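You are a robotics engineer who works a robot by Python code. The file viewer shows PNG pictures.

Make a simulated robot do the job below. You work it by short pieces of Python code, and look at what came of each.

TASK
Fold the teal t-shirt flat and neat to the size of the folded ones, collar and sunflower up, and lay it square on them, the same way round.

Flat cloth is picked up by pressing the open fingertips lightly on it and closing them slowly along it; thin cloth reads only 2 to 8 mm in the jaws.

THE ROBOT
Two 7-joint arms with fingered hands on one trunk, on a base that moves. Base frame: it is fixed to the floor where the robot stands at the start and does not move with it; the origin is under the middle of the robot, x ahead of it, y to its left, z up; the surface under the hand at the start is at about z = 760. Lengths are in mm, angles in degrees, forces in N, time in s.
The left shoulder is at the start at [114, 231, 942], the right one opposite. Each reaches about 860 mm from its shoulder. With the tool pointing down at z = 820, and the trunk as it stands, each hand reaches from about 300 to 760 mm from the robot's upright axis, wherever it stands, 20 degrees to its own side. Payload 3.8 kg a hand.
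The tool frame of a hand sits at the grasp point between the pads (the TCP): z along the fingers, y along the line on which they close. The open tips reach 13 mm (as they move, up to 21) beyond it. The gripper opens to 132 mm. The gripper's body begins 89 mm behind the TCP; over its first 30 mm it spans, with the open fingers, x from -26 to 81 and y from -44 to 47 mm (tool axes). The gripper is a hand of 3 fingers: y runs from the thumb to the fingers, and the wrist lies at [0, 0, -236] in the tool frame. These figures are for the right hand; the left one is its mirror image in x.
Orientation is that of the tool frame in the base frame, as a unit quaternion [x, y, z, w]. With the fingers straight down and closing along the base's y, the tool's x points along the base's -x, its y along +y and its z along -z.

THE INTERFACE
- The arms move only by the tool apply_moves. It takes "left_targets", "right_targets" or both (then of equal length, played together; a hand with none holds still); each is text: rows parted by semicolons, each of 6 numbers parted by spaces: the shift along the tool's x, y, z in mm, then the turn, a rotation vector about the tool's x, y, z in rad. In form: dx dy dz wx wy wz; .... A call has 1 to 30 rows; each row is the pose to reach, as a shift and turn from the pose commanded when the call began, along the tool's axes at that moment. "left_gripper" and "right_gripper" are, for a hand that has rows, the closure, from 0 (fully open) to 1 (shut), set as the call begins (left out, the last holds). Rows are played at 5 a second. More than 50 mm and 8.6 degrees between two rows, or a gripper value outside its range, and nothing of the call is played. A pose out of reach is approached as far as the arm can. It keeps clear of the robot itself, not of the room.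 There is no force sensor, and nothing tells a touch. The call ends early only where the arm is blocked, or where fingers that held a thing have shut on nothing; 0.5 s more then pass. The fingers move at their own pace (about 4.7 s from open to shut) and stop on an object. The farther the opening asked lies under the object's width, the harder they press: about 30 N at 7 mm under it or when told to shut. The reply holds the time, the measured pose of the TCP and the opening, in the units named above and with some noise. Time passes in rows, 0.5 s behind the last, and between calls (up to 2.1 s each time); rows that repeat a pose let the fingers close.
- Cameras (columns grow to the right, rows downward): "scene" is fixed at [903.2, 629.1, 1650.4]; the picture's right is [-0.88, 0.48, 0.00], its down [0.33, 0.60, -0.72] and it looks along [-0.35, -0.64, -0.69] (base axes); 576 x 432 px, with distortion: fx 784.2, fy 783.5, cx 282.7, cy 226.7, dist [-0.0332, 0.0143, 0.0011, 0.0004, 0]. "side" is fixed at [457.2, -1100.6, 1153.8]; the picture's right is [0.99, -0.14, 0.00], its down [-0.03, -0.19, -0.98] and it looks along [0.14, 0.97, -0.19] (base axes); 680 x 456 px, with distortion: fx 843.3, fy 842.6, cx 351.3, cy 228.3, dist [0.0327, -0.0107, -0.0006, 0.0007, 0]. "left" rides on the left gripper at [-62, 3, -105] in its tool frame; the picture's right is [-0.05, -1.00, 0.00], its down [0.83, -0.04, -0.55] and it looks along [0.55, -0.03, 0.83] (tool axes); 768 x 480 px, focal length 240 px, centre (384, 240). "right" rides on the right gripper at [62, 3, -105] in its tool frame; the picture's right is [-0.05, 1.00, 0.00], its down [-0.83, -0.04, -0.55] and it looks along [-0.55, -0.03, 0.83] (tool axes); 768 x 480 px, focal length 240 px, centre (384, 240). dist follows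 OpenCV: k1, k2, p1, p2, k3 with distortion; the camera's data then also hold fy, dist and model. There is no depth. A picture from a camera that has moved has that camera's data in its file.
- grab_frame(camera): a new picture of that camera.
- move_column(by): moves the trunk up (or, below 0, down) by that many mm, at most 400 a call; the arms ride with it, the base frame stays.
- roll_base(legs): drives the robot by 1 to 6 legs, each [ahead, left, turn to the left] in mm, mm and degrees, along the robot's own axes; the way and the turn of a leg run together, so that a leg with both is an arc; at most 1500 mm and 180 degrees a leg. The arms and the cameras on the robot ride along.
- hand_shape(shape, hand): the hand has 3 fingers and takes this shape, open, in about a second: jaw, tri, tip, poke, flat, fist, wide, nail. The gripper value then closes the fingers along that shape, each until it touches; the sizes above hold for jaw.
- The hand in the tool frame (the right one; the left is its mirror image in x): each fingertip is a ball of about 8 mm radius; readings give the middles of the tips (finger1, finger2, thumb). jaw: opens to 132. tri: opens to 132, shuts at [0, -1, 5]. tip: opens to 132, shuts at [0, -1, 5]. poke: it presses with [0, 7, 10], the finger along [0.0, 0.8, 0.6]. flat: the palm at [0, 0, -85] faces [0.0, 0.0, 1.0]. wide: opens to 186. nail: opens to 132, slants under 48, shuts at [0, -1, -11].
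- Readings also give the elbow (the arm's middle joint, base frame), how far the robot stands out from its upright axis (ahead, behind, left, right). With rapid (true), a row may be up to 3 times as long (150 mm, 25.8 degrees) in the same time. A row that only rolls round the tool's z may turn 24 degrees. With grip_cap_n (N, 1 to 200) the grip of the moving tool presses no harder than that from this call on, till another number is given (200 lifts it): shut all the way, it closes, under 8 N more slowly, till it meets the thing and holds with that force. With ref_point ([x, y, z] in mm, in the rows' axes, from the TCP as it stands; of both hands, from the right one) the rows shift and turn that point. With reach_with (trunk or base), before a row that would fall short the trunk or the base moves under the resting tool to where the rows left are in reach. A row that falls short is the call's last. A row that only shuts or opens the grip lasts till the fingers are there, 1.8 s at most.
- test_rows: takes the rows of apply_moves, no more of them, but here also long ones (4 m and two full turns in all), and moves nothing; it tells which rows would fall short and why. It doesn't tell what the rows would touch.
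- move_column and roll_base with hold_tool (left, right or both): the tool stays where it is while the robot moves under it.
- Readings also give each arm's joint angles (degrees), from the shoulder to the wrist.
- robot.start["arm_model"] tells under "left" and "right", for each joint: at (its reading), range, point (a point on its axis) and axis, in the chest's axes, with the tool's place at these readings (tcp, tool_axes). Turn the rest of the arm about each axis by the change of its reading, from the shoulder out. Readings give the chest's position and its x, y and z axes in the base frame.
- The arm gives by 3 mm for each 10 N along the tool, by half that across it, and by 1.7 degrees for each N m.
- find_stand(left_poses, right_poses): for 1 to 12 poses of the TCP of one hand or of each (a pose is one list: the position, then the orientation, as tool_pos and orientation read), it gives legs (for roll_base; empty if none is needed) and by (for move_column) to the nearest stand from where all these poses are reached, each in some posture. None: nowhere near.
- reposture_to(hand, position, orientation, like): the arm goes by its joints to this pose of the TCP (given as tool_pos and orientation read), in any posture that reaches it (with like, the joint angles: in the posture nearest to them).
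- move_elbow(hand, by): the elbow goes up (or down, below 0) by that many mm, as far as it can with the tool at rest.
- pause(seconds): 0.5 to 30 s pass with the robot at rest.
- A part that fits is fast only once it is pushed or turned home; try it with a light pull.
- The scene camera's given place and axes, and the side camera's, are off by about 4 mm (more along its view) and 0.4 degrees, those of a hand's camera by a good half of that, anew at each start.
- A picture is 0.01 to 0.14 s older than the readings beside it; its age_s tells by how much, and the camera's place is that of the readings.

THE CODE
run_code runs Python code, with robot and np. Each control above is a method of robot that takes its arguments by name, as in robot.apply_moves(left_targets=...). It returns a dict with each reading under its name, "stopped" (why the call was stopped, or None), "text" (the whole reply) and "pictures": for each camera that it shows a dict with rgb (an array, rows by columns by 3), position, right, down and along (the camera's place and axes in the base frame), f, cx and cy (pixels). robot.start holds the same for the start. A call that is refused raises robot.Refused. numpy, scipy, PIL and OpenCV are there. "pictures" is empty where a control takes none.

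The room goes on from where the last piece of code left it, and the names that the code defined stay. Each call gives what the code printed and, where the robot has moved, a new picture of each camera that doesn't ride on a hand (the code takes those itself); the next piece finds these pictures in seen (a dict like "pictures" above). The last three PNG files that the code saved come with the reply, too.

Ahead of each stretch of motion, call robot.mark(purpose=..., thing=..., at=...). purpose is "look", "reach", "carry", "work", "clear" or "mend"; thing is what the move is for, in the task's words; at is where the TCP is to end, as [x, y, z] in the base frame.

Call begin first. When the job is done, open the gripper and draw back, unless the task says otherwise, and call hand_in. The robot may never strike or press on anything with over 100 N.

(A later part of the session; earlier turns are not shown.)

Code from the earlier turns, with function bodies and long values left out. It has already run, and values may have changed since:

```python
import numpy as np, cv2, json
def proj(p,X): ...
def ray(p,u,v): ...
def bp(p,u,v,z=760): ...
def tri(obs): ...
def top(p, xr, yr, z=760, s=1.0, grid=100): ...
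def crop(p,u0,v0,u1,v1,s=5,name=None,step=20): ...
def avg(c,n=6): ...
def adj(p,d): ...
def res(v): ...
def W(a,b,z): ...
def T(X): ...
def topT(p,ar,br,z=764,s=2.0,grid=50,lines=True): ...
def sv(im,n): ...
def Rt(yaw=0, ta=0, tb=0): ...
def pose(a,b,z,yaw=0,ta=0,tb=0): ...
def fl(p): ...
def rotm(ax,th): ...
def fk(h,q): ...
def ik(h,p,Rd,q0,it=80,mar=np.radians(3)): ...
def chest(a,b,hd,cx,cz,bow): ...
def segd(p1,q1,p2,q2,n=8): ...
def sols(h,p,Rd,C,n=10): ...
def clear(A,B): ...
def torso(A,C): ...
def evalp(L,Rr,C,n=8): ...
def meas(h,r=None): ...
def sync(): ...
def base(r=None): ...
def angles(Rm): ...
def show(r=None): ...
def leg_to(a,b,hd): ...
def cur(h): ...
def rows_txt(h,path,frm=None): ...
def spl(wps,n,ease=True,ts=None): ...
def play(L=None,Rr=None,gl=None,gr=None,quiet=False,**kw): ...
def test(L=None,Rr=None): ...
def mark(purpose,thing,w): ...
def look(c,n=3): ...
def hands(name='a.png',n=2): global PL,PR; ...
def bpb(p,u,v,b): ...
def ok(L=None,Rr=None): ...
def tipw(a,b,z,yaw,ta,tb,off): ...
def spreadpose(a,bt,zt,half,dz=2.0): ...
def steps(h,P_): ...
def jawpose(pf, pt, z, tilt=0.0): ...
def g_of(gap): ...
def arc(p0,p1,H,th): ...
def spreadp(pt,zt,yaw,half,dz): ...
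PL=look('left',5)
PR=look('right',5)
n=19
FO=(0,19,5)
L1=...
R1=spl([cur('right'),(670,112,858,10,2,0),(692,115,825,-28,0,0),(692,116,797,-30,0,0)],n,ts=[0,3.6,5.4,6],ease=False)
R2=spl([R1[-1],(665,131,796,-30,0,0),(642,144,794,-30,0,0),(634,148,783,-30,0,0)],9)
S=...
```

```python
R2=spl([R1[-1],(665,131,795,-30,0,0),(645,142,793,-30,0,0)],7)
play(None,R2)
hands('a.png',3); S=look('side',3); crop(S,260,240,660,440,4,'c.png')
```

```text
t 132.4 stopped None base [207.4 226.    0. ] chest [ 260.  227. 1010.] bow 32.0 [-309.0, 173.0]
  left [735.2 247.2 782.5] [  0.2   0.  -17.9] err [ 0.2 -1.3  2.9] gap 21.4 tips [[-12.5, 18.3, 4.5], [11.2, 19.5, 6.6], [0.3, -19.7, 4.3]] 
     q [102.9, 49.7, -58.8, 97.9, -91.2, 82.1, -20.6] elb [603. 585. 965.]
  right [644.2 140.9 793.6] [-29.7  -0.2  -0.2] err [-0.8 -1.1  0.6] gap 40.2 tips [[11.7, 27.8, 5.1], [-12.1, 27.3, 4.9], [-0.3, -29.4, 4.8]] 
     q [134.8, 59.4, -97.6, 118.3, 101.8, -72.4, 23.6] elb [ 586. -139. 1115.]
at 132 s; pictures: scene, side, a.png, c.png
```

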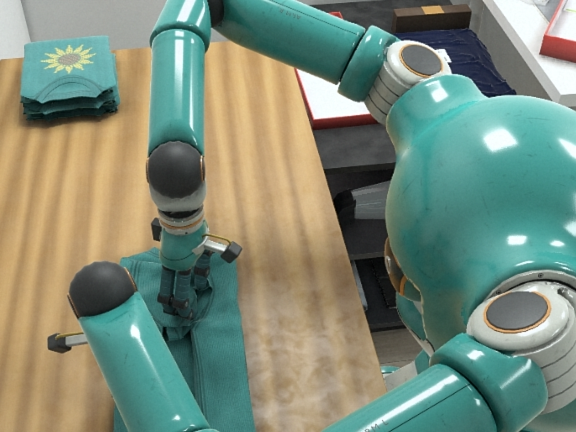

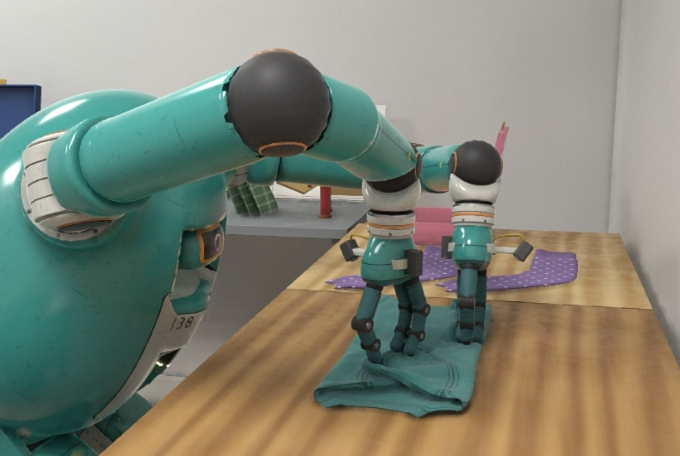

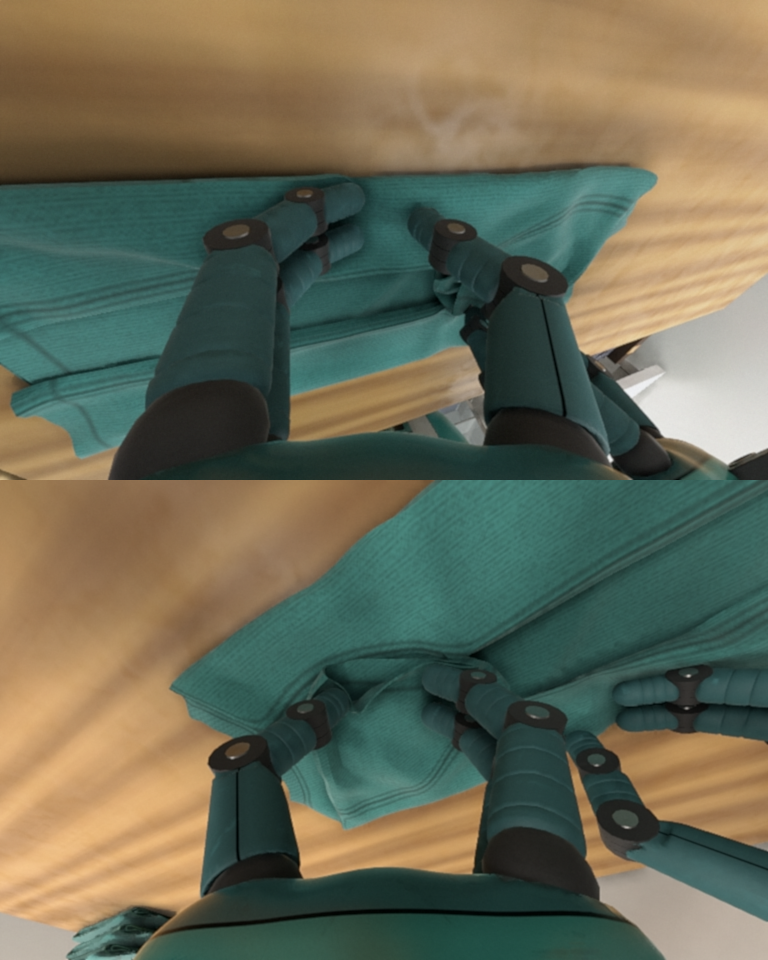

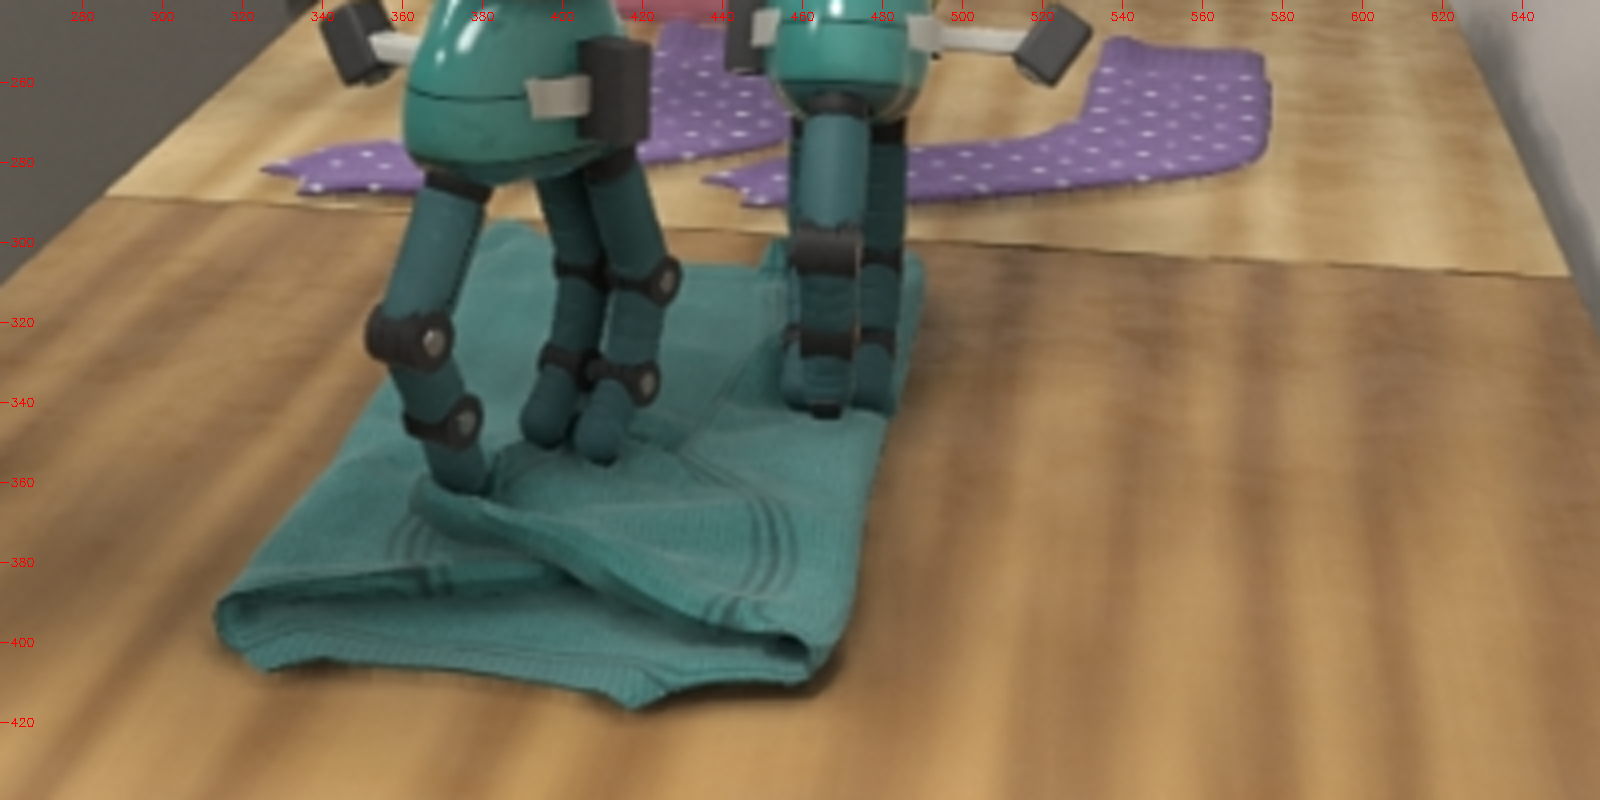

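```python
R2=spl([cur('right'),(630,149,791,-30,0,0),(624,152,785,-30,0,0)],5)
play(None,R2,quiet=True)
n=17
L1=spl([cur('left'),(737,255,820,0,0,-15),(738,370,845,0,0,-5),(738,424,822,0,0,0)],n,ts=[0,1,3,4.6])
R1=spl([cur('right'),(620,158,825,-27,0,0),(600,330,850,-8,0,0),(598,424,824,0,0,0)],n,ts=[0,0.9,3,4.6])
print(steps('left',L1),steps('right',R1))
if ok(L1,R1):
    mark('reach','hem corners of the teal t-shirt',(738,424,776))
    play(L1,R1,gr=g_of(22))
    hands('a.png',3); S=look('side',3); crop(S,260,240,660,440,4,'c.png')
    sv(np.hstack([topT(PL,(540,800),(290,480),z=768,s=3.5),topT(PR,(540,800),(290,480),z=768,s=3.5)]),'b.png')
```

```text
(np.float64(25.6), np.float64(1.9)) (np.float64(36.8), np.float64(3.7))
every row is in reach
t 137.9 stopped None base [207.4 226.    0. ] chest [ 260.  227. 1010.] bow 32.0 [-309.0, 173.0]
  left [738.4 423.4 821.6] [-0.   0.1  0. ] err [ 0.4 -0.6 -0.4] gap 22.3 tips [[-12.5, 18.3, 4.5], [12.5, 19.1, 4.4], [0.3, -19.7, 4.3]] 
     q [105.4, 67.2, -58.7, 102.1, -88.2, 98.2, -30.8] elb [ 562.  661. 1014.]
  right [597.4 423.5 823.9] [-0.1 -0.2 -0. ] err [-0.6 -0.5 -0.1] gap 21.2 tips [[12.1, 19.2, 4.6], [-12.1, 18.6, 4.6], [-0.1, -19.7, 4.3]] 
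     q [142.0, 11.5, -88.3, 77.9, 110.0, -79.1, 3.8] elb [ 590.  128. 1106.]
at 138 s; pictures: scene, side, a.png, c.png, b.png
```

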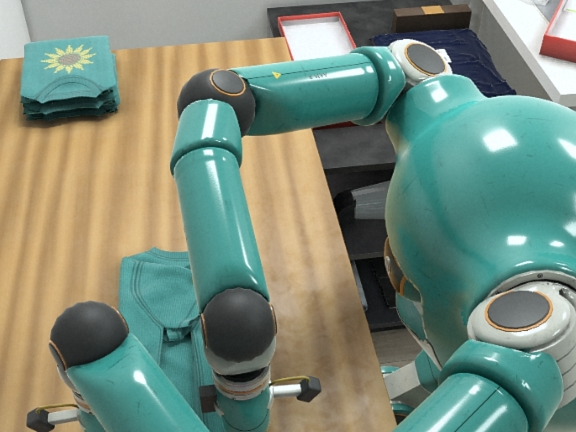

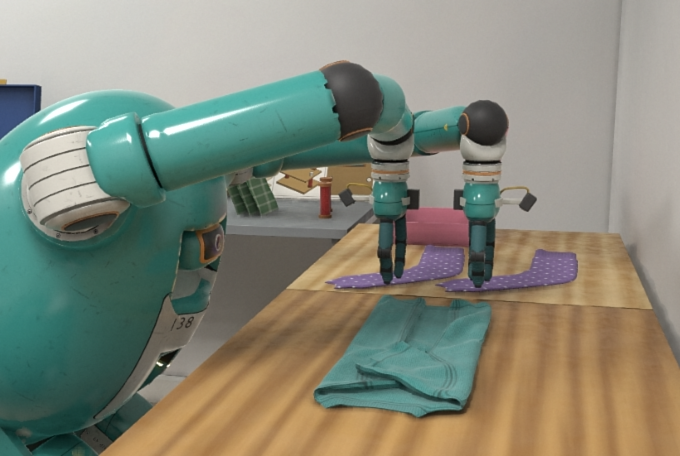

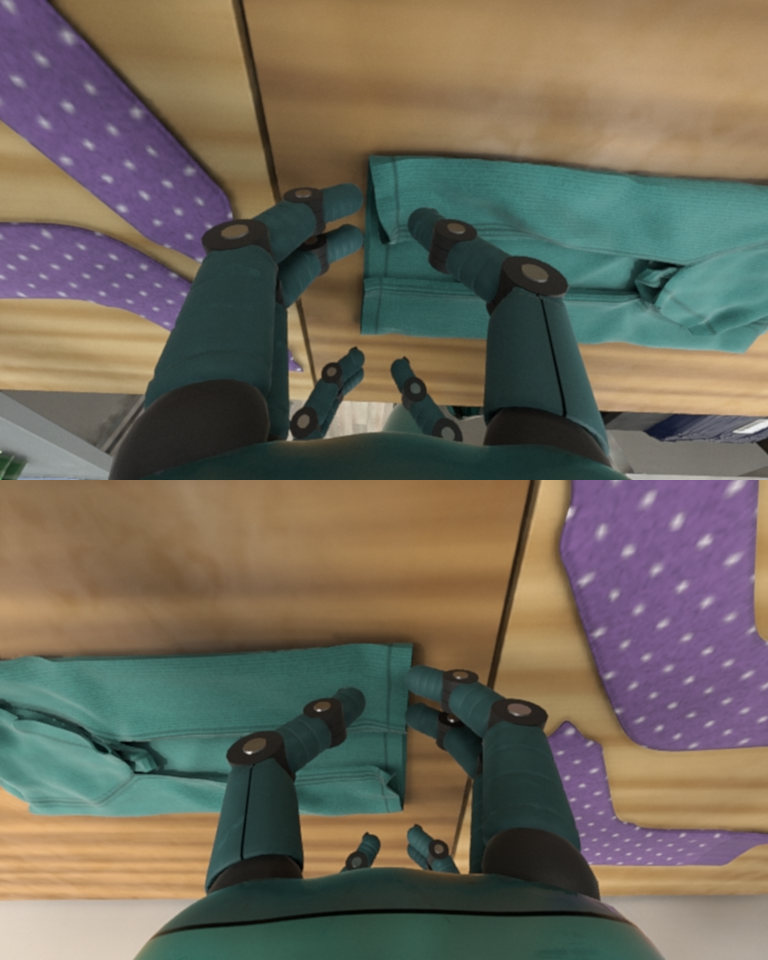

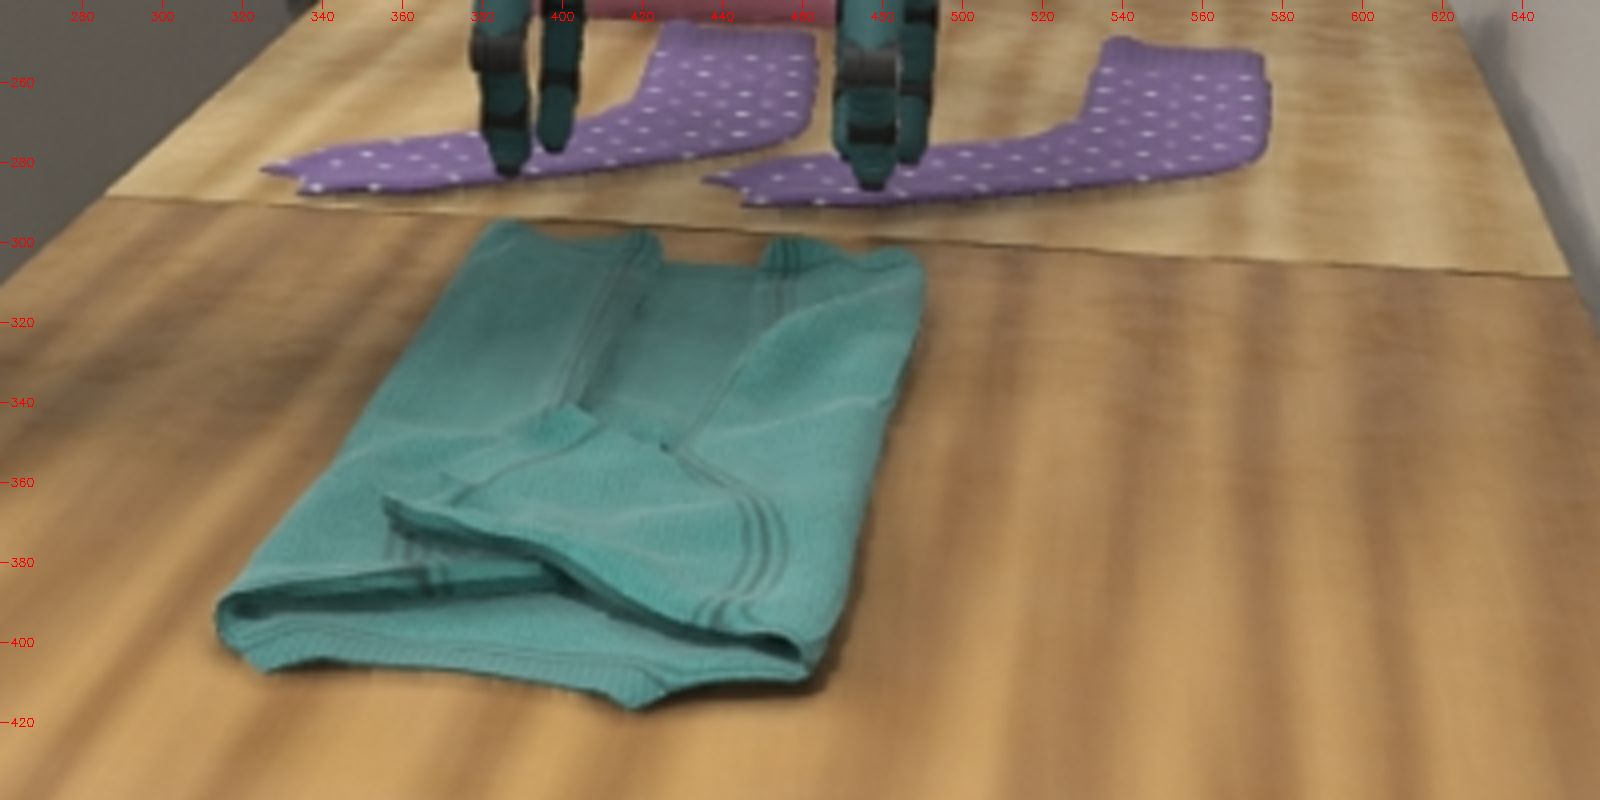

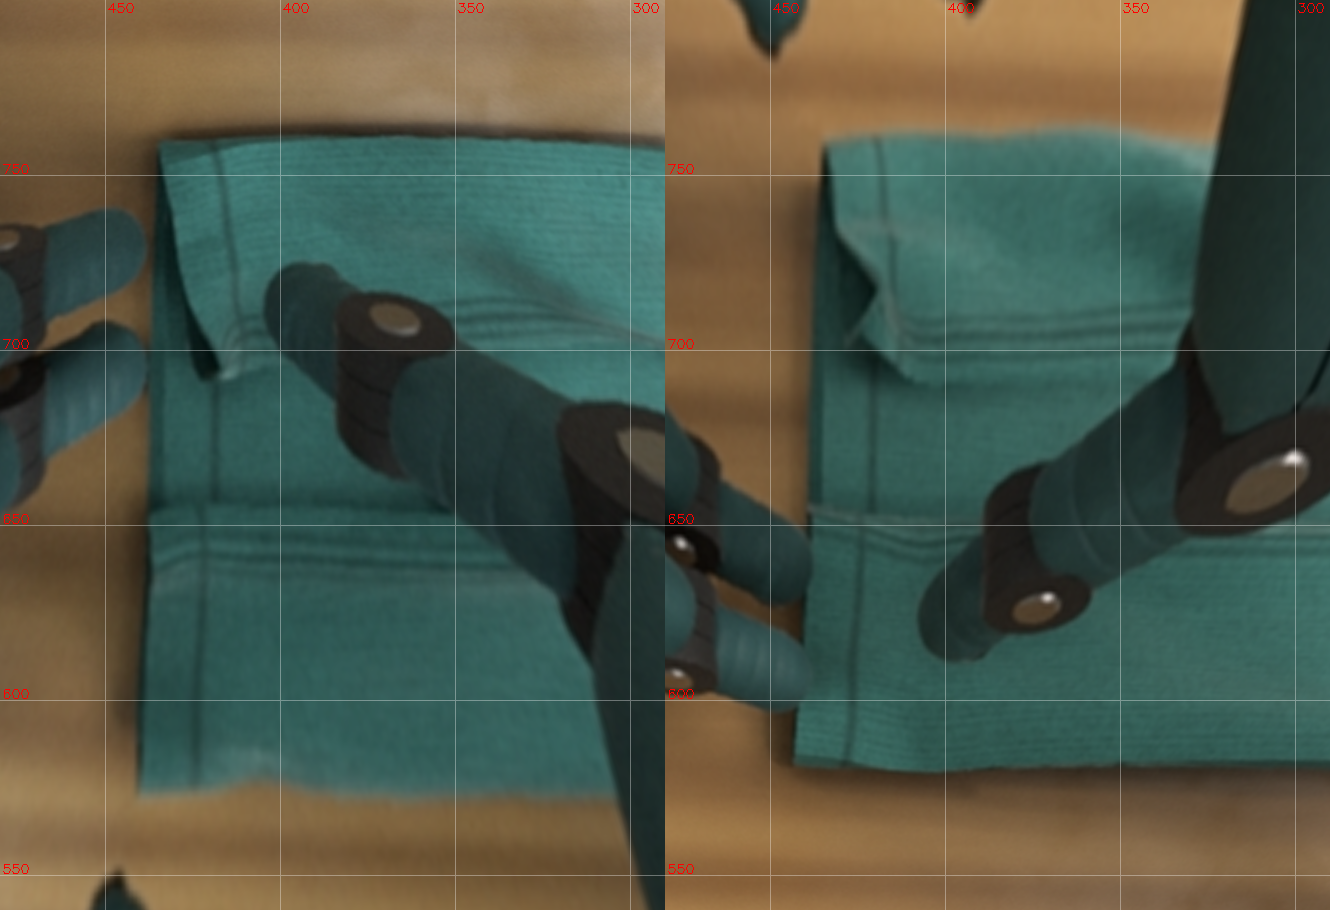

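```python
n=5
play(spl([cur('left'),(739,415,772,0,0,-1.5)],n),spl([cur('right'),(601,422,774,0,0,-1)],n))
play([cur('left')]*5,[cur('right')]*5,gl=1,gr=1)
LA=((739,415,775,0,0,-1.5),(735,86,797,0,0,0),148); RA=((601,422,777,0,0,-1),(597,90,799,0,0,0),148)
th=[4,10,18,26,33]
mark('work','fold the teal t-shirt in half',LA[1])
play(arc(*LA,th),arc(*RA,th))
hands('a.png',3); S=look('side',3); crop(S,260,200,660,440,4,'c.png')
```

```text
t 139.3 stopped None base [207.3 226.    0. ] chest [ 259.  227. 1010.] bow 31.9 [-309.0, 173.0]
  left [738.6 414.  775.7] [-0.   0.  -1.5] err [-0.4 -1.   3.7] gap 22.8 tips [[-12.5, 18.3, 4.5], [12.5, 19.1, 4.4], [0.2, -18.6, 3.8]] 
     q [101.6, 66.0, -61.5, 102.2, -91.1, 92.1, -30.7] elb [562. 661. 995.]
  right [600.2 422.  779.1] [-0.1  0.3 -1. ] err [-0.8 -0.   5.1] gap 22.5 tips [[12.1, 19.2, 4.6], [-12.1, 18.6, 4.6], [0.4, -19.3, 4.3]] 
     q [138.1, 9.3, -91.1, 77.2, 106.2, -76.8, 4.3] elb [ 593.  134. 1080.]
t 142.0 stopped None base [207.4 226.    0. ] chest [ 259.  227. 1009.] bow 32.0 [-309.0, 173.0]
  left [738.9 412.8 775.2] [-0.  -0.  -1.8] err [-0.1 -2.2  3.2] gap 0.0 tips [[-12.3, 0.2, 5.0], [12.3, 0.9, 3.5], [0.9, -10.9, 2.5]] 
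     q [101.6, 65.9, -61.4, 102.3, -91.1, 91.9, -30.7] elb [563. 660. 994.]
  right [600.7 421.4 778.7] [-0.2  0.3 -1.1] err [-0.3 -0.6  4.7] gap 1.8 tips [[11.5, 0.4, 5.8], [-12.1, 0.3, 2.5], [0.0, -13.6, 2.8]] 
     q [138.1, 9.3, -91.1, 77.1, 106.2, -76.9, 4.3] elb [ 593.  134. 1080.]
t 143.6 stopped None base [207.4 226.    0. ] chest [ 260.  227. 1011.] bow 31.9 [-309.0, 173.0]
  left [738.6 387.8 857.1] [ 0.1 -0.2 -1.4] err [-0.1 -0.7 -0.3] gap 0.0 tips [[-12.3, 0.2, 5.0], [11.8, 1.7, 4.4], [-0.9, -10.1, 3.8]] 
     q [110.5, 63.1, -58.4, 99.7, -85.1, 100.9, -27.4] elb [ 579.  637. 1030.]
  right [600.3 394.3 859.6] [-0.1  0.1 -1. ] err [-0.3 -0.9  0.2] gap 1.2 tips [[11.5, 0.4, 5.8], [-12.3, -2.4, 2.6], [0.1, -12.6, 3.1]] 
     q [144.2, 17.1, -86.6, 82.9, 111.9, -82.2, 4.0] elb [ 592.  102. 1131.]
at 144 s; pictures: scene, side, a.png, c.png
```

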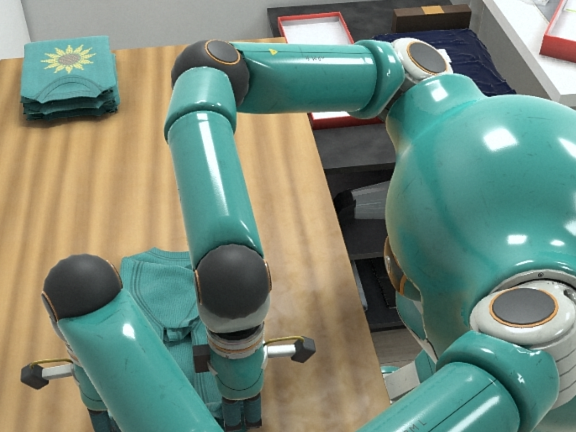

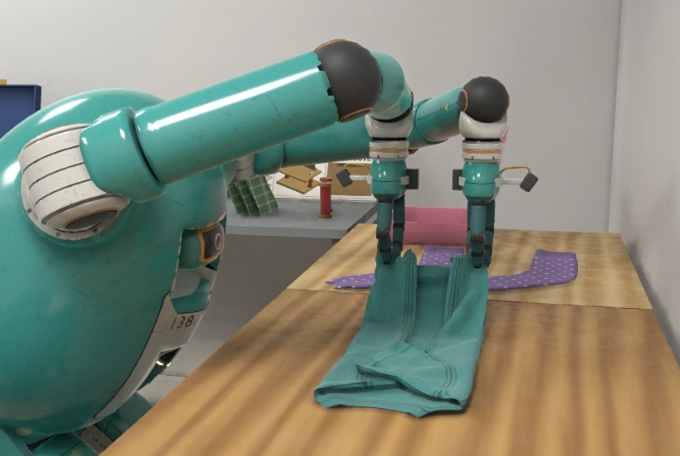

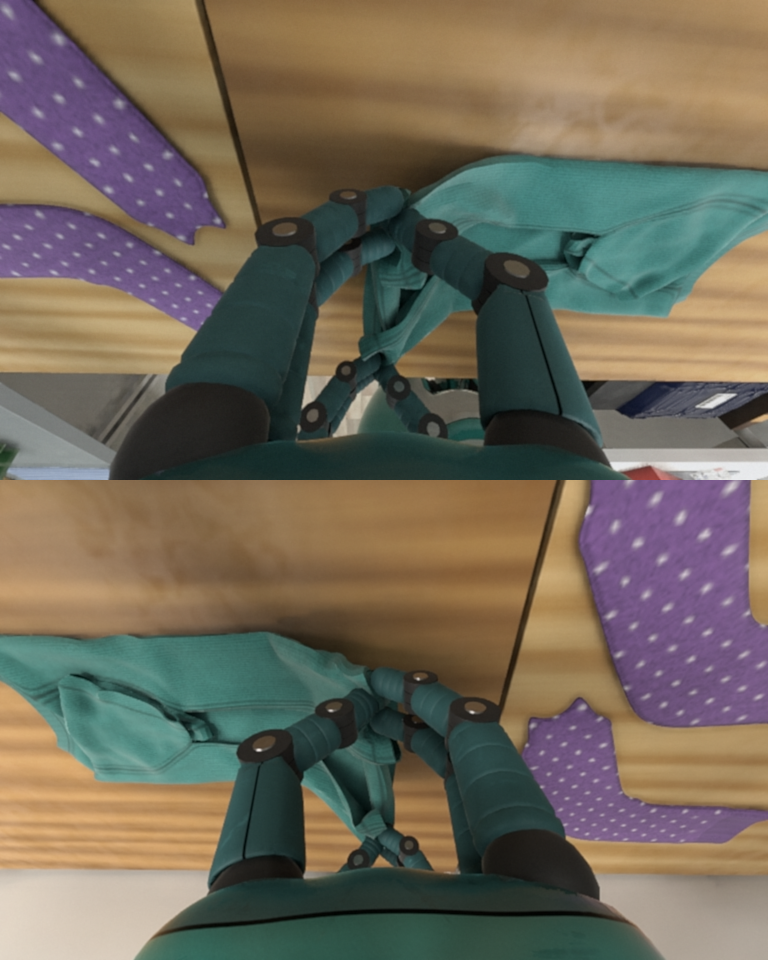

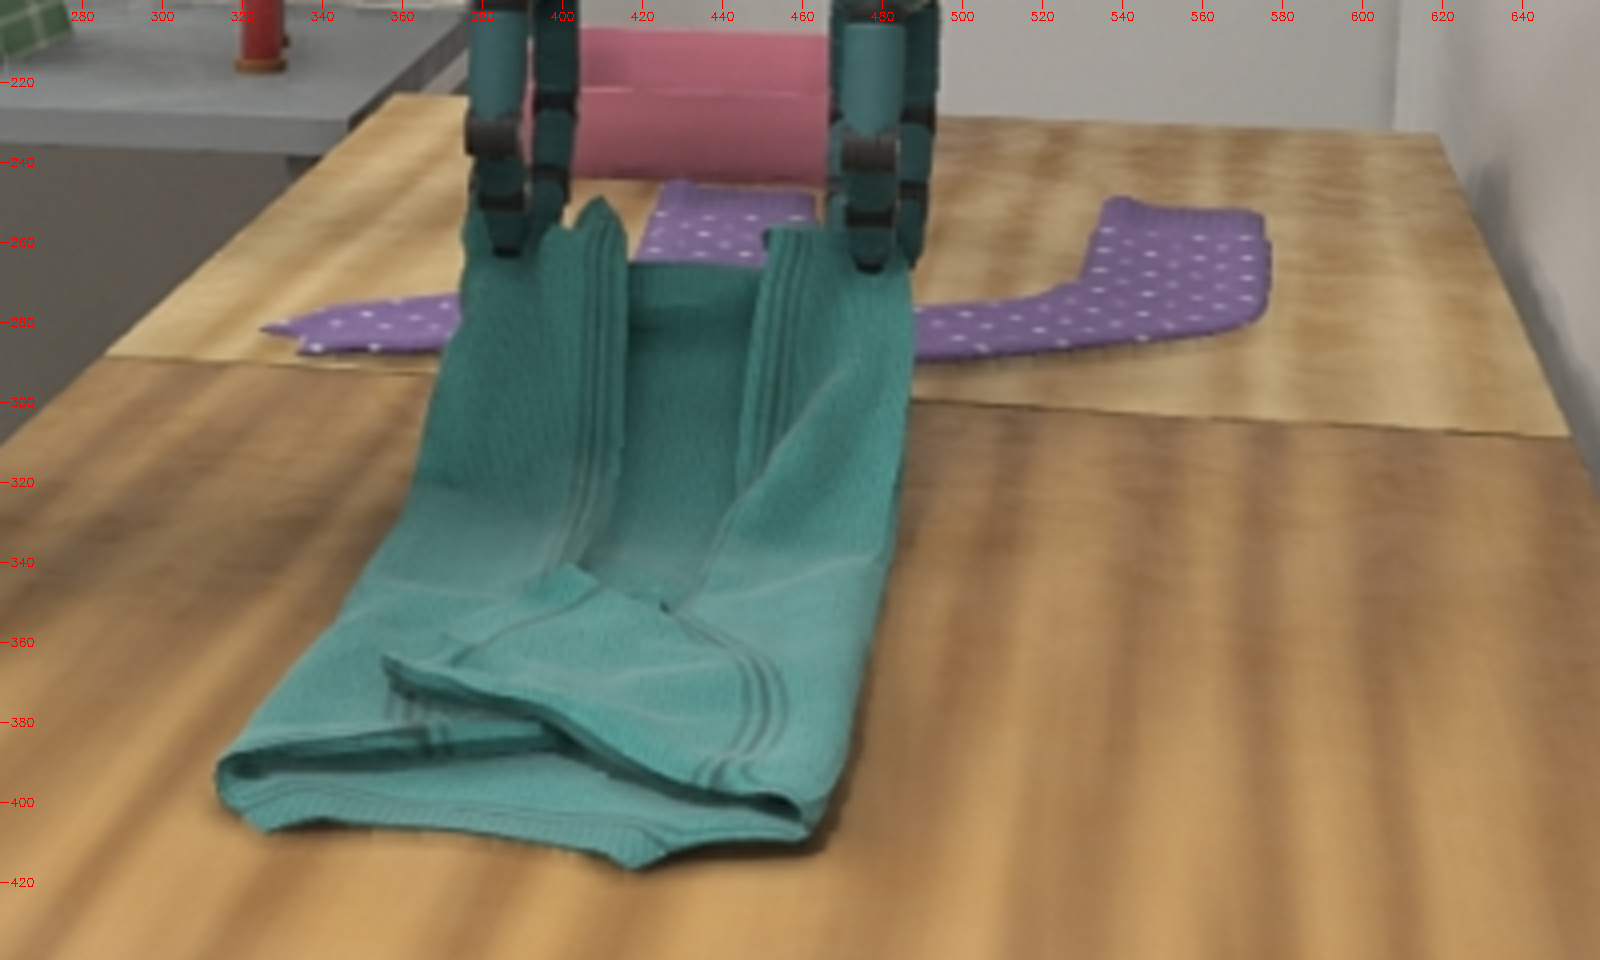

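```python
LA=((739,415,775,0,0,-1.5),(731,78,797,0,0,0),150); RA=((601,422,777,0,0,-1),(593,82,799,0,0,0),150)
th=[39,47,56,66,76,86,96,106,116,126,135,143,150,155]
if ok(arc(*LA,th),arc(*RA,th)):
    play(arc(*LA,th),arc(*RA,th))
    hands('a.png',3); S=look('side',3); crop(S,260,240,660,440,4,'c.png')
    sv(np.hstack([topT(PL,(520,800),(-30,300),z=768,s=2.5),topT(PR,(520,800),(-30,300),z=768,s=2.5)]),'b.png')
```

```text
every row is in reach
t 146.9 stopped None base [207.4 226.    0. ] chest [ 260.  227. 1010.] bow 32.0 [-309.0, 173.0]
  left [730.9  93.2 858.6] [-0.1  0.  -0.1] err [-0.4 -0.6 -0.8] gap 0.0 tips [[-12.3, 0.2, 5.0], [11.8, 1.7, 4.4], [-0.9, -10.1, 3.8]] 
     q [132.6, 17.3, -76.0, 60.5, -81.6, 93.8, -17.8] elb [ 613.  367. 1071.]
  right [592.7  97.6 861.6] [-0.  -0.2 -0.3] err [-0.7 -0.4  0.2] gap 1.2 tips [[11.5, 0.4, 5.8], [-12.3, -2.1, 2.5], [0.1, -12.6, 3.1]] 
     q [134.7, 71.8, -84.3, 130.4, 108.5, -83.2, -3.6] elb [ 547. -196. 1126.]
at 147 s; pictures: scene, side, a.png, c.png, b.png
```

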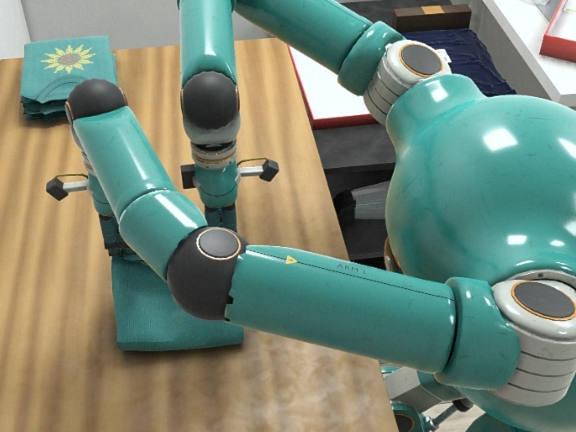

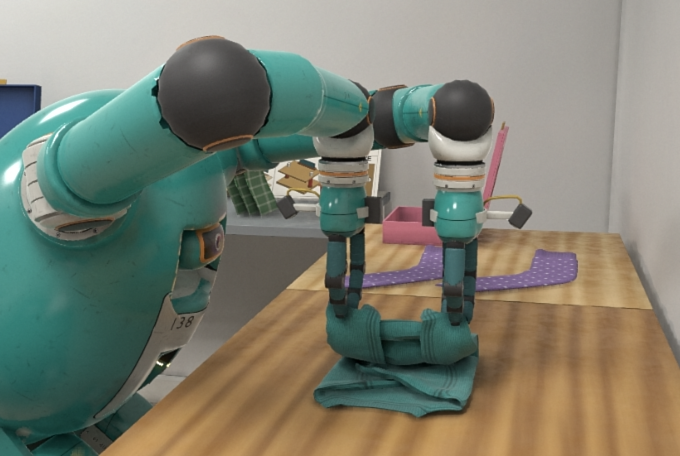

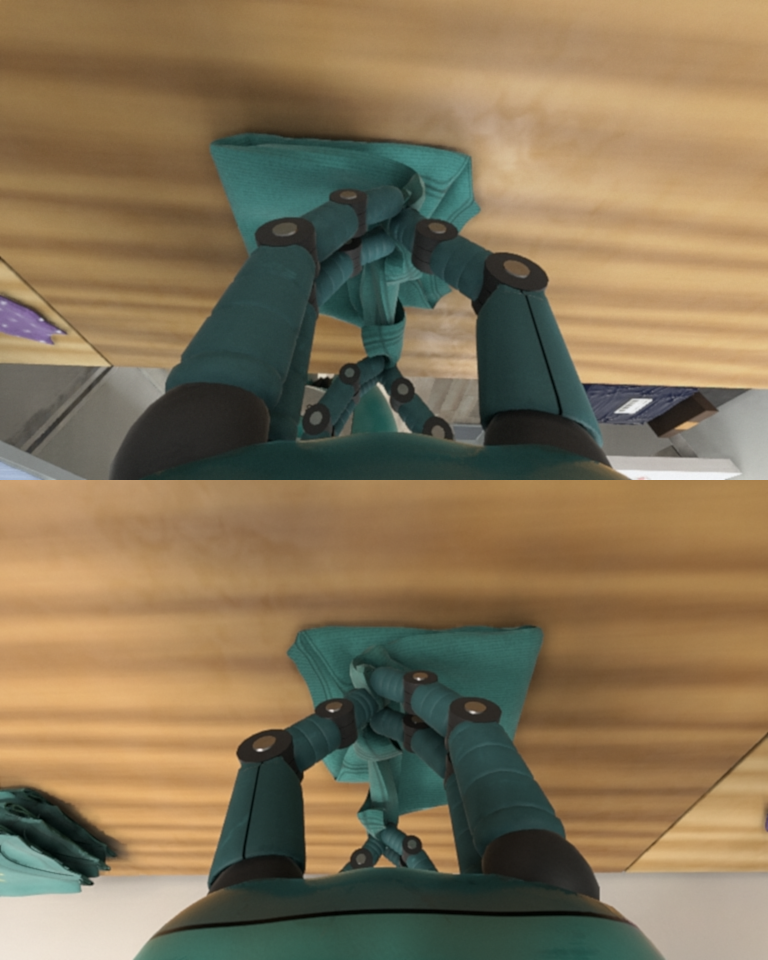

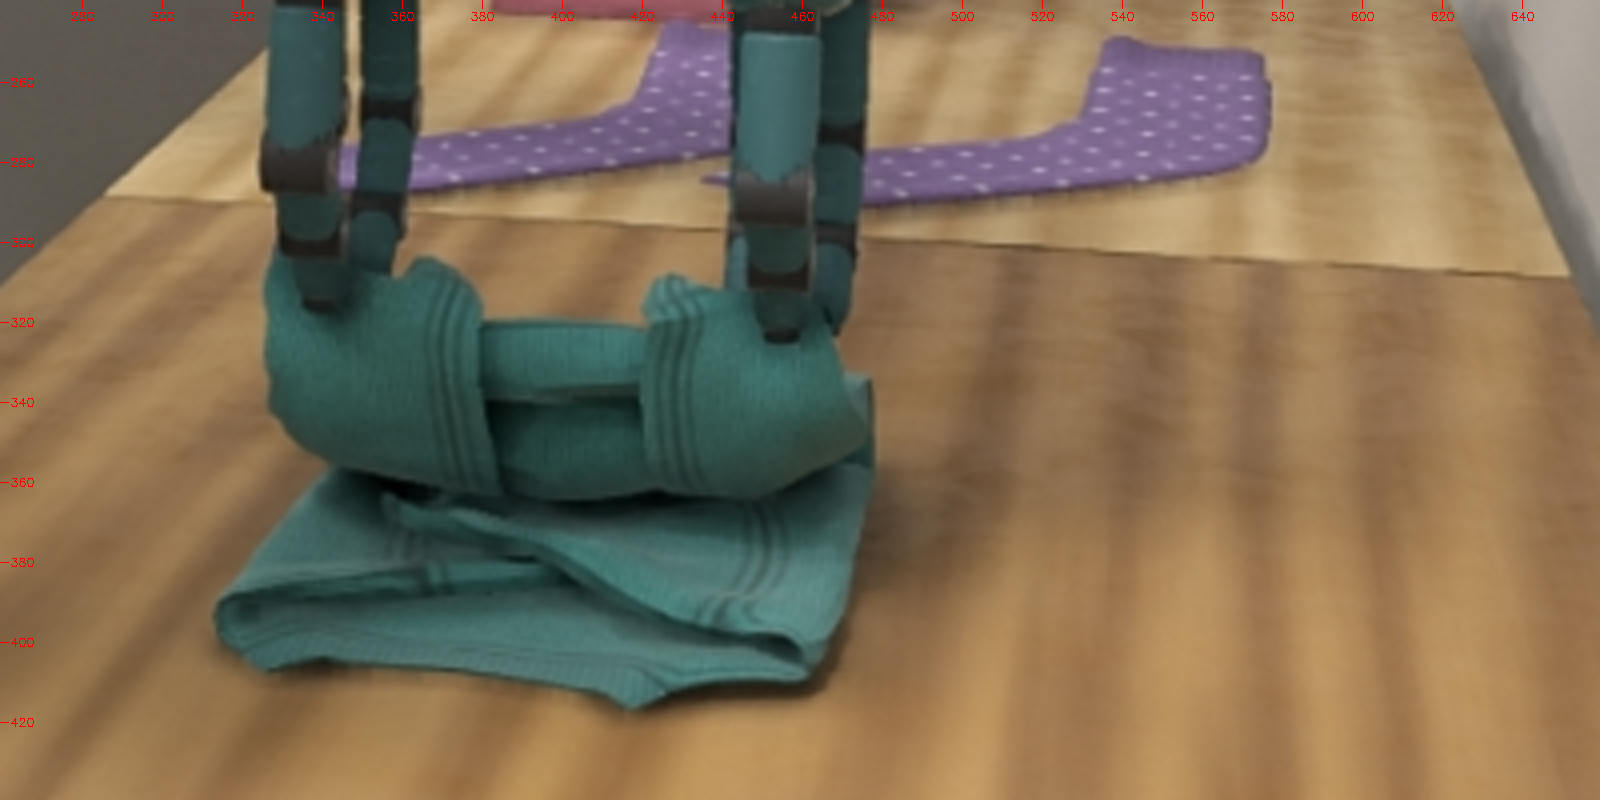

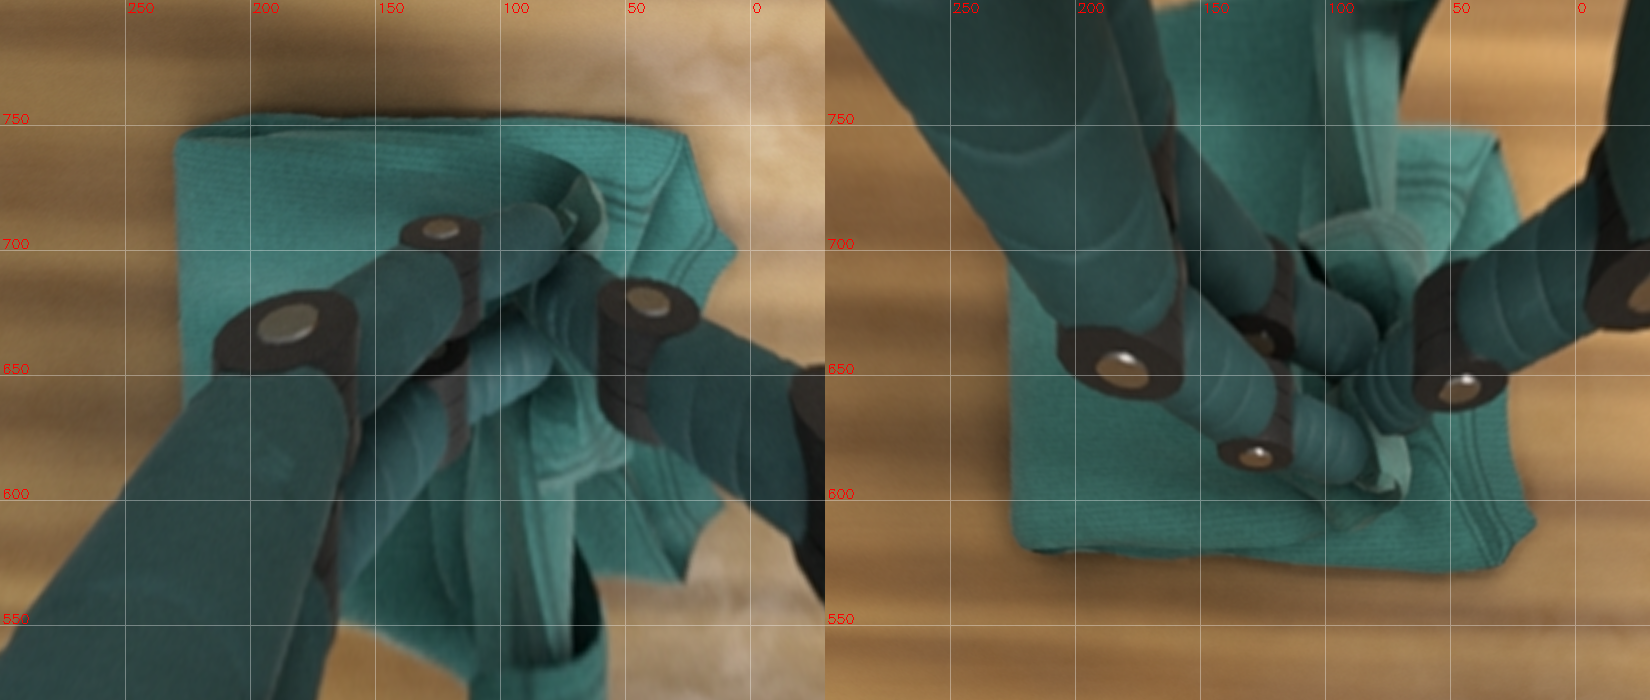

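```python
show()
print(cur('left'),cur('right'))
ps=look('scene',3); pd=look('side',3)
import inspect
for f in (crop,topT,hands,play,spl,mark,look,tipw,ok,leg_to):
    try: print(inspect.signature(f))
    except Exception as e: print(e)
sv(topT(ps,(480,860),(-60,320),z=775,s=2),'t1.png')
```

```text
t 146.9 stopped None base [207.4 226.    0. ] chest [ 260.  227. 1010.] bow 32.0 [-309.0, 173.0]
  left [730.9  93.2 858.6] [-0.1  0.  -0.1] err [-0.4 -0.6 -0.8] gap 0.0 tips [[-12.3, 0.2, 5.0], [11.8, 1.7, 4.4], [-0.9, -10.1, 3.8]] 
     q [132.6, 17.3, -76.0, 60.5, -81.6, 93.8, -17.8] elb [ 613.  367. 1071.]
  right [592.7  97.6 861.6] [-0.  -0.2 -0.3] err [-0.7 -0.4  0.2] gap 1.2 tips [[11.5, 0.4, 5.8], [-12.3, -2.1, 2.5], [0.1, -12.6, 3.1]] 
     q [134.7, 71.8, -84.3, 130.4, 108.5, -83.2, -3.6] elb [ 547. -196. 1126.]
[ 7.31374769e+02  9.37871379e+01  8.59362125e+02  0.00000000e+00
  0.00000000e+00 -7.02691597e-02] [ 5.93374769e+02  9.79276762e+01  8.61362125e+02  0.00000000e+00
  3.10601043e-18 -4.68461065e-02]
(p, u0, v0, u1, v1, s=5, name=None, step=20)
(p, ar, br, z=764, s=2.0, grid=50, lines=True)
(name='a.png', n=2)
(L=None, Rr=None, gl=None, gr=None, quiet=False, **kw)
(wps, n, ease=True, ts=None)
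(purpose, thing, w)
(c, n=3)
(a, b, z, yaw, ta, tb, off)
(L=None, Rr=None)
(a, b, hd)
at 147 s; pictures: t1.png
```

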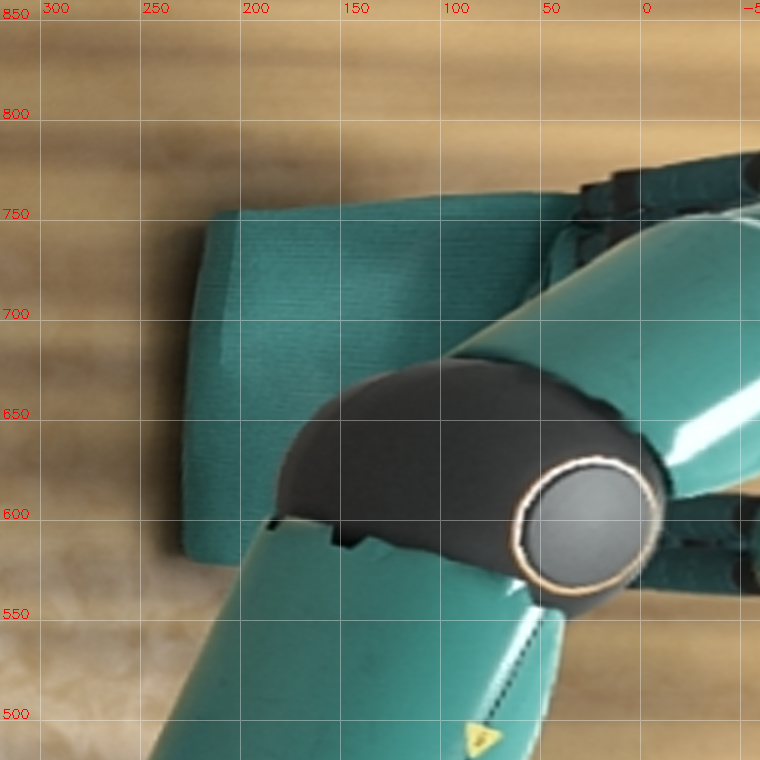

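```python
from PIL import Image
Image.fromarray(ps['rgb'].astype(np.uint8)).resize((1152,864),Image.LANCZOS).save('s.png')
u,v=proj(pd,W(660,120,800))[:2] if True else None
print(u,v)
crop(pd,int(u)-110,int(v)-80,int(u)+110,int(v)+50,5,'d.png')
hands('a.png')
```

```text
397.62301763979826 348.52054153538074
at 147 s; pictures: s.png, d.png, a.png
```

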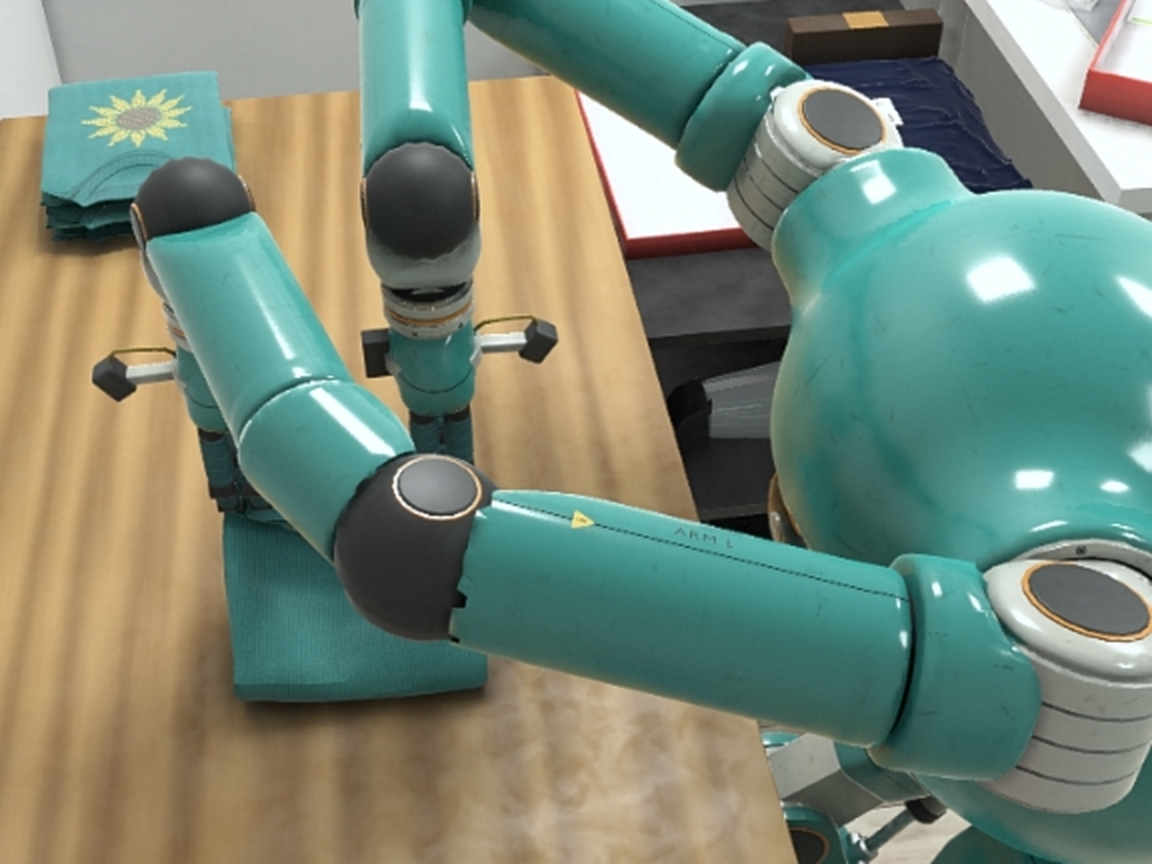

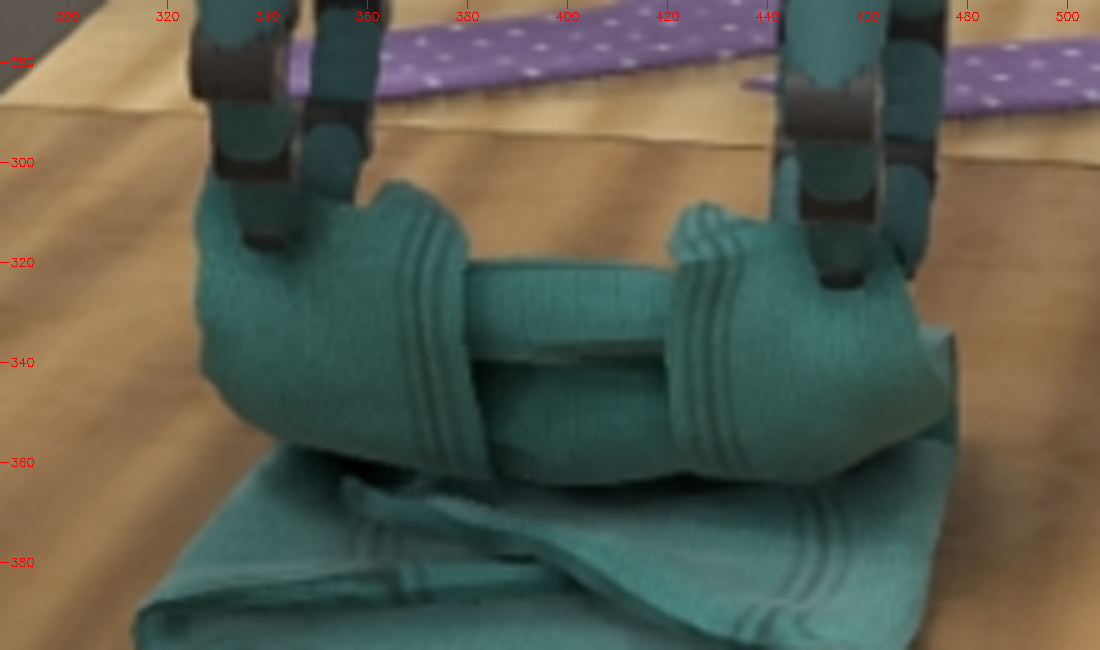

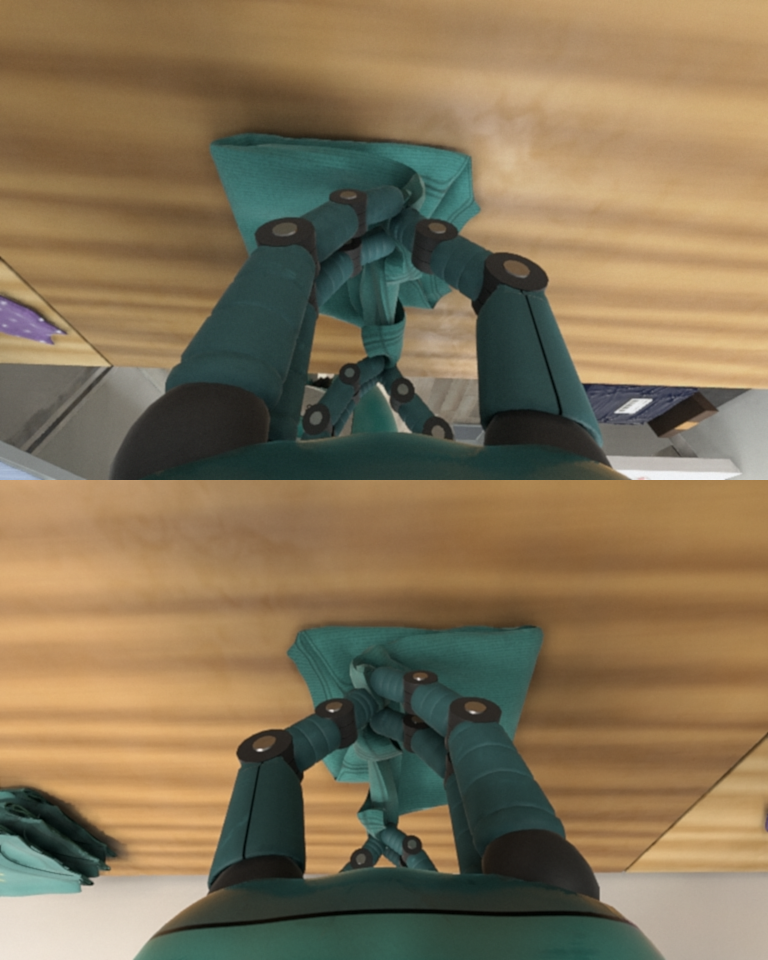

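```python
L0,R0=cur('left'),cur('right')
for tb in (20,30,38):
    L=spl([L0,[731.4,72,828,0,0,tb*0.6],[731.4,55,800,0,0,tb]],8)
    R=spl([R0,[593.4,76,830,0,0,tb*0.6],[593.4,59,802,0,0,tb]],8)
    print(tb,ok(L,R))
# geometry of hanging cloth from hand cams
crop(PL,200,110,520,380,3,'a.png'); crop(PR,260,120,580,390,3,'b.png')
```

```text
Traceback (most recent call last):
  File "code67", line 5, in <module>
    print(tb,ok(L,R))
             ~~^^^^^
  File "code17", line 8, in ok
    if L is not None: a['left_targets']=rows_txt('left',L)
                                        ~~~~~~~~^^^^^^^^^^
  File "code11", line 33, in rows_txt
    p=W(*w[:3]); Rm=Rt(*w[3:]); d=R0.T@(p-p0); rv=R.from_matrix(R0.T@Rm).as_rotvec()
                    ~~^^^^^^^^
  File "code8", line 8, in Rt
    M=R.from_rotvec(EZ*np.radians(yaw)).as_matrix()@M
      ^^^^^^^^^^^^^
AttributeError: 'numpy.ndarray' object has no attribute 'from_rotvec'
at 147 s; pictures: none, as the robot has not moved
```

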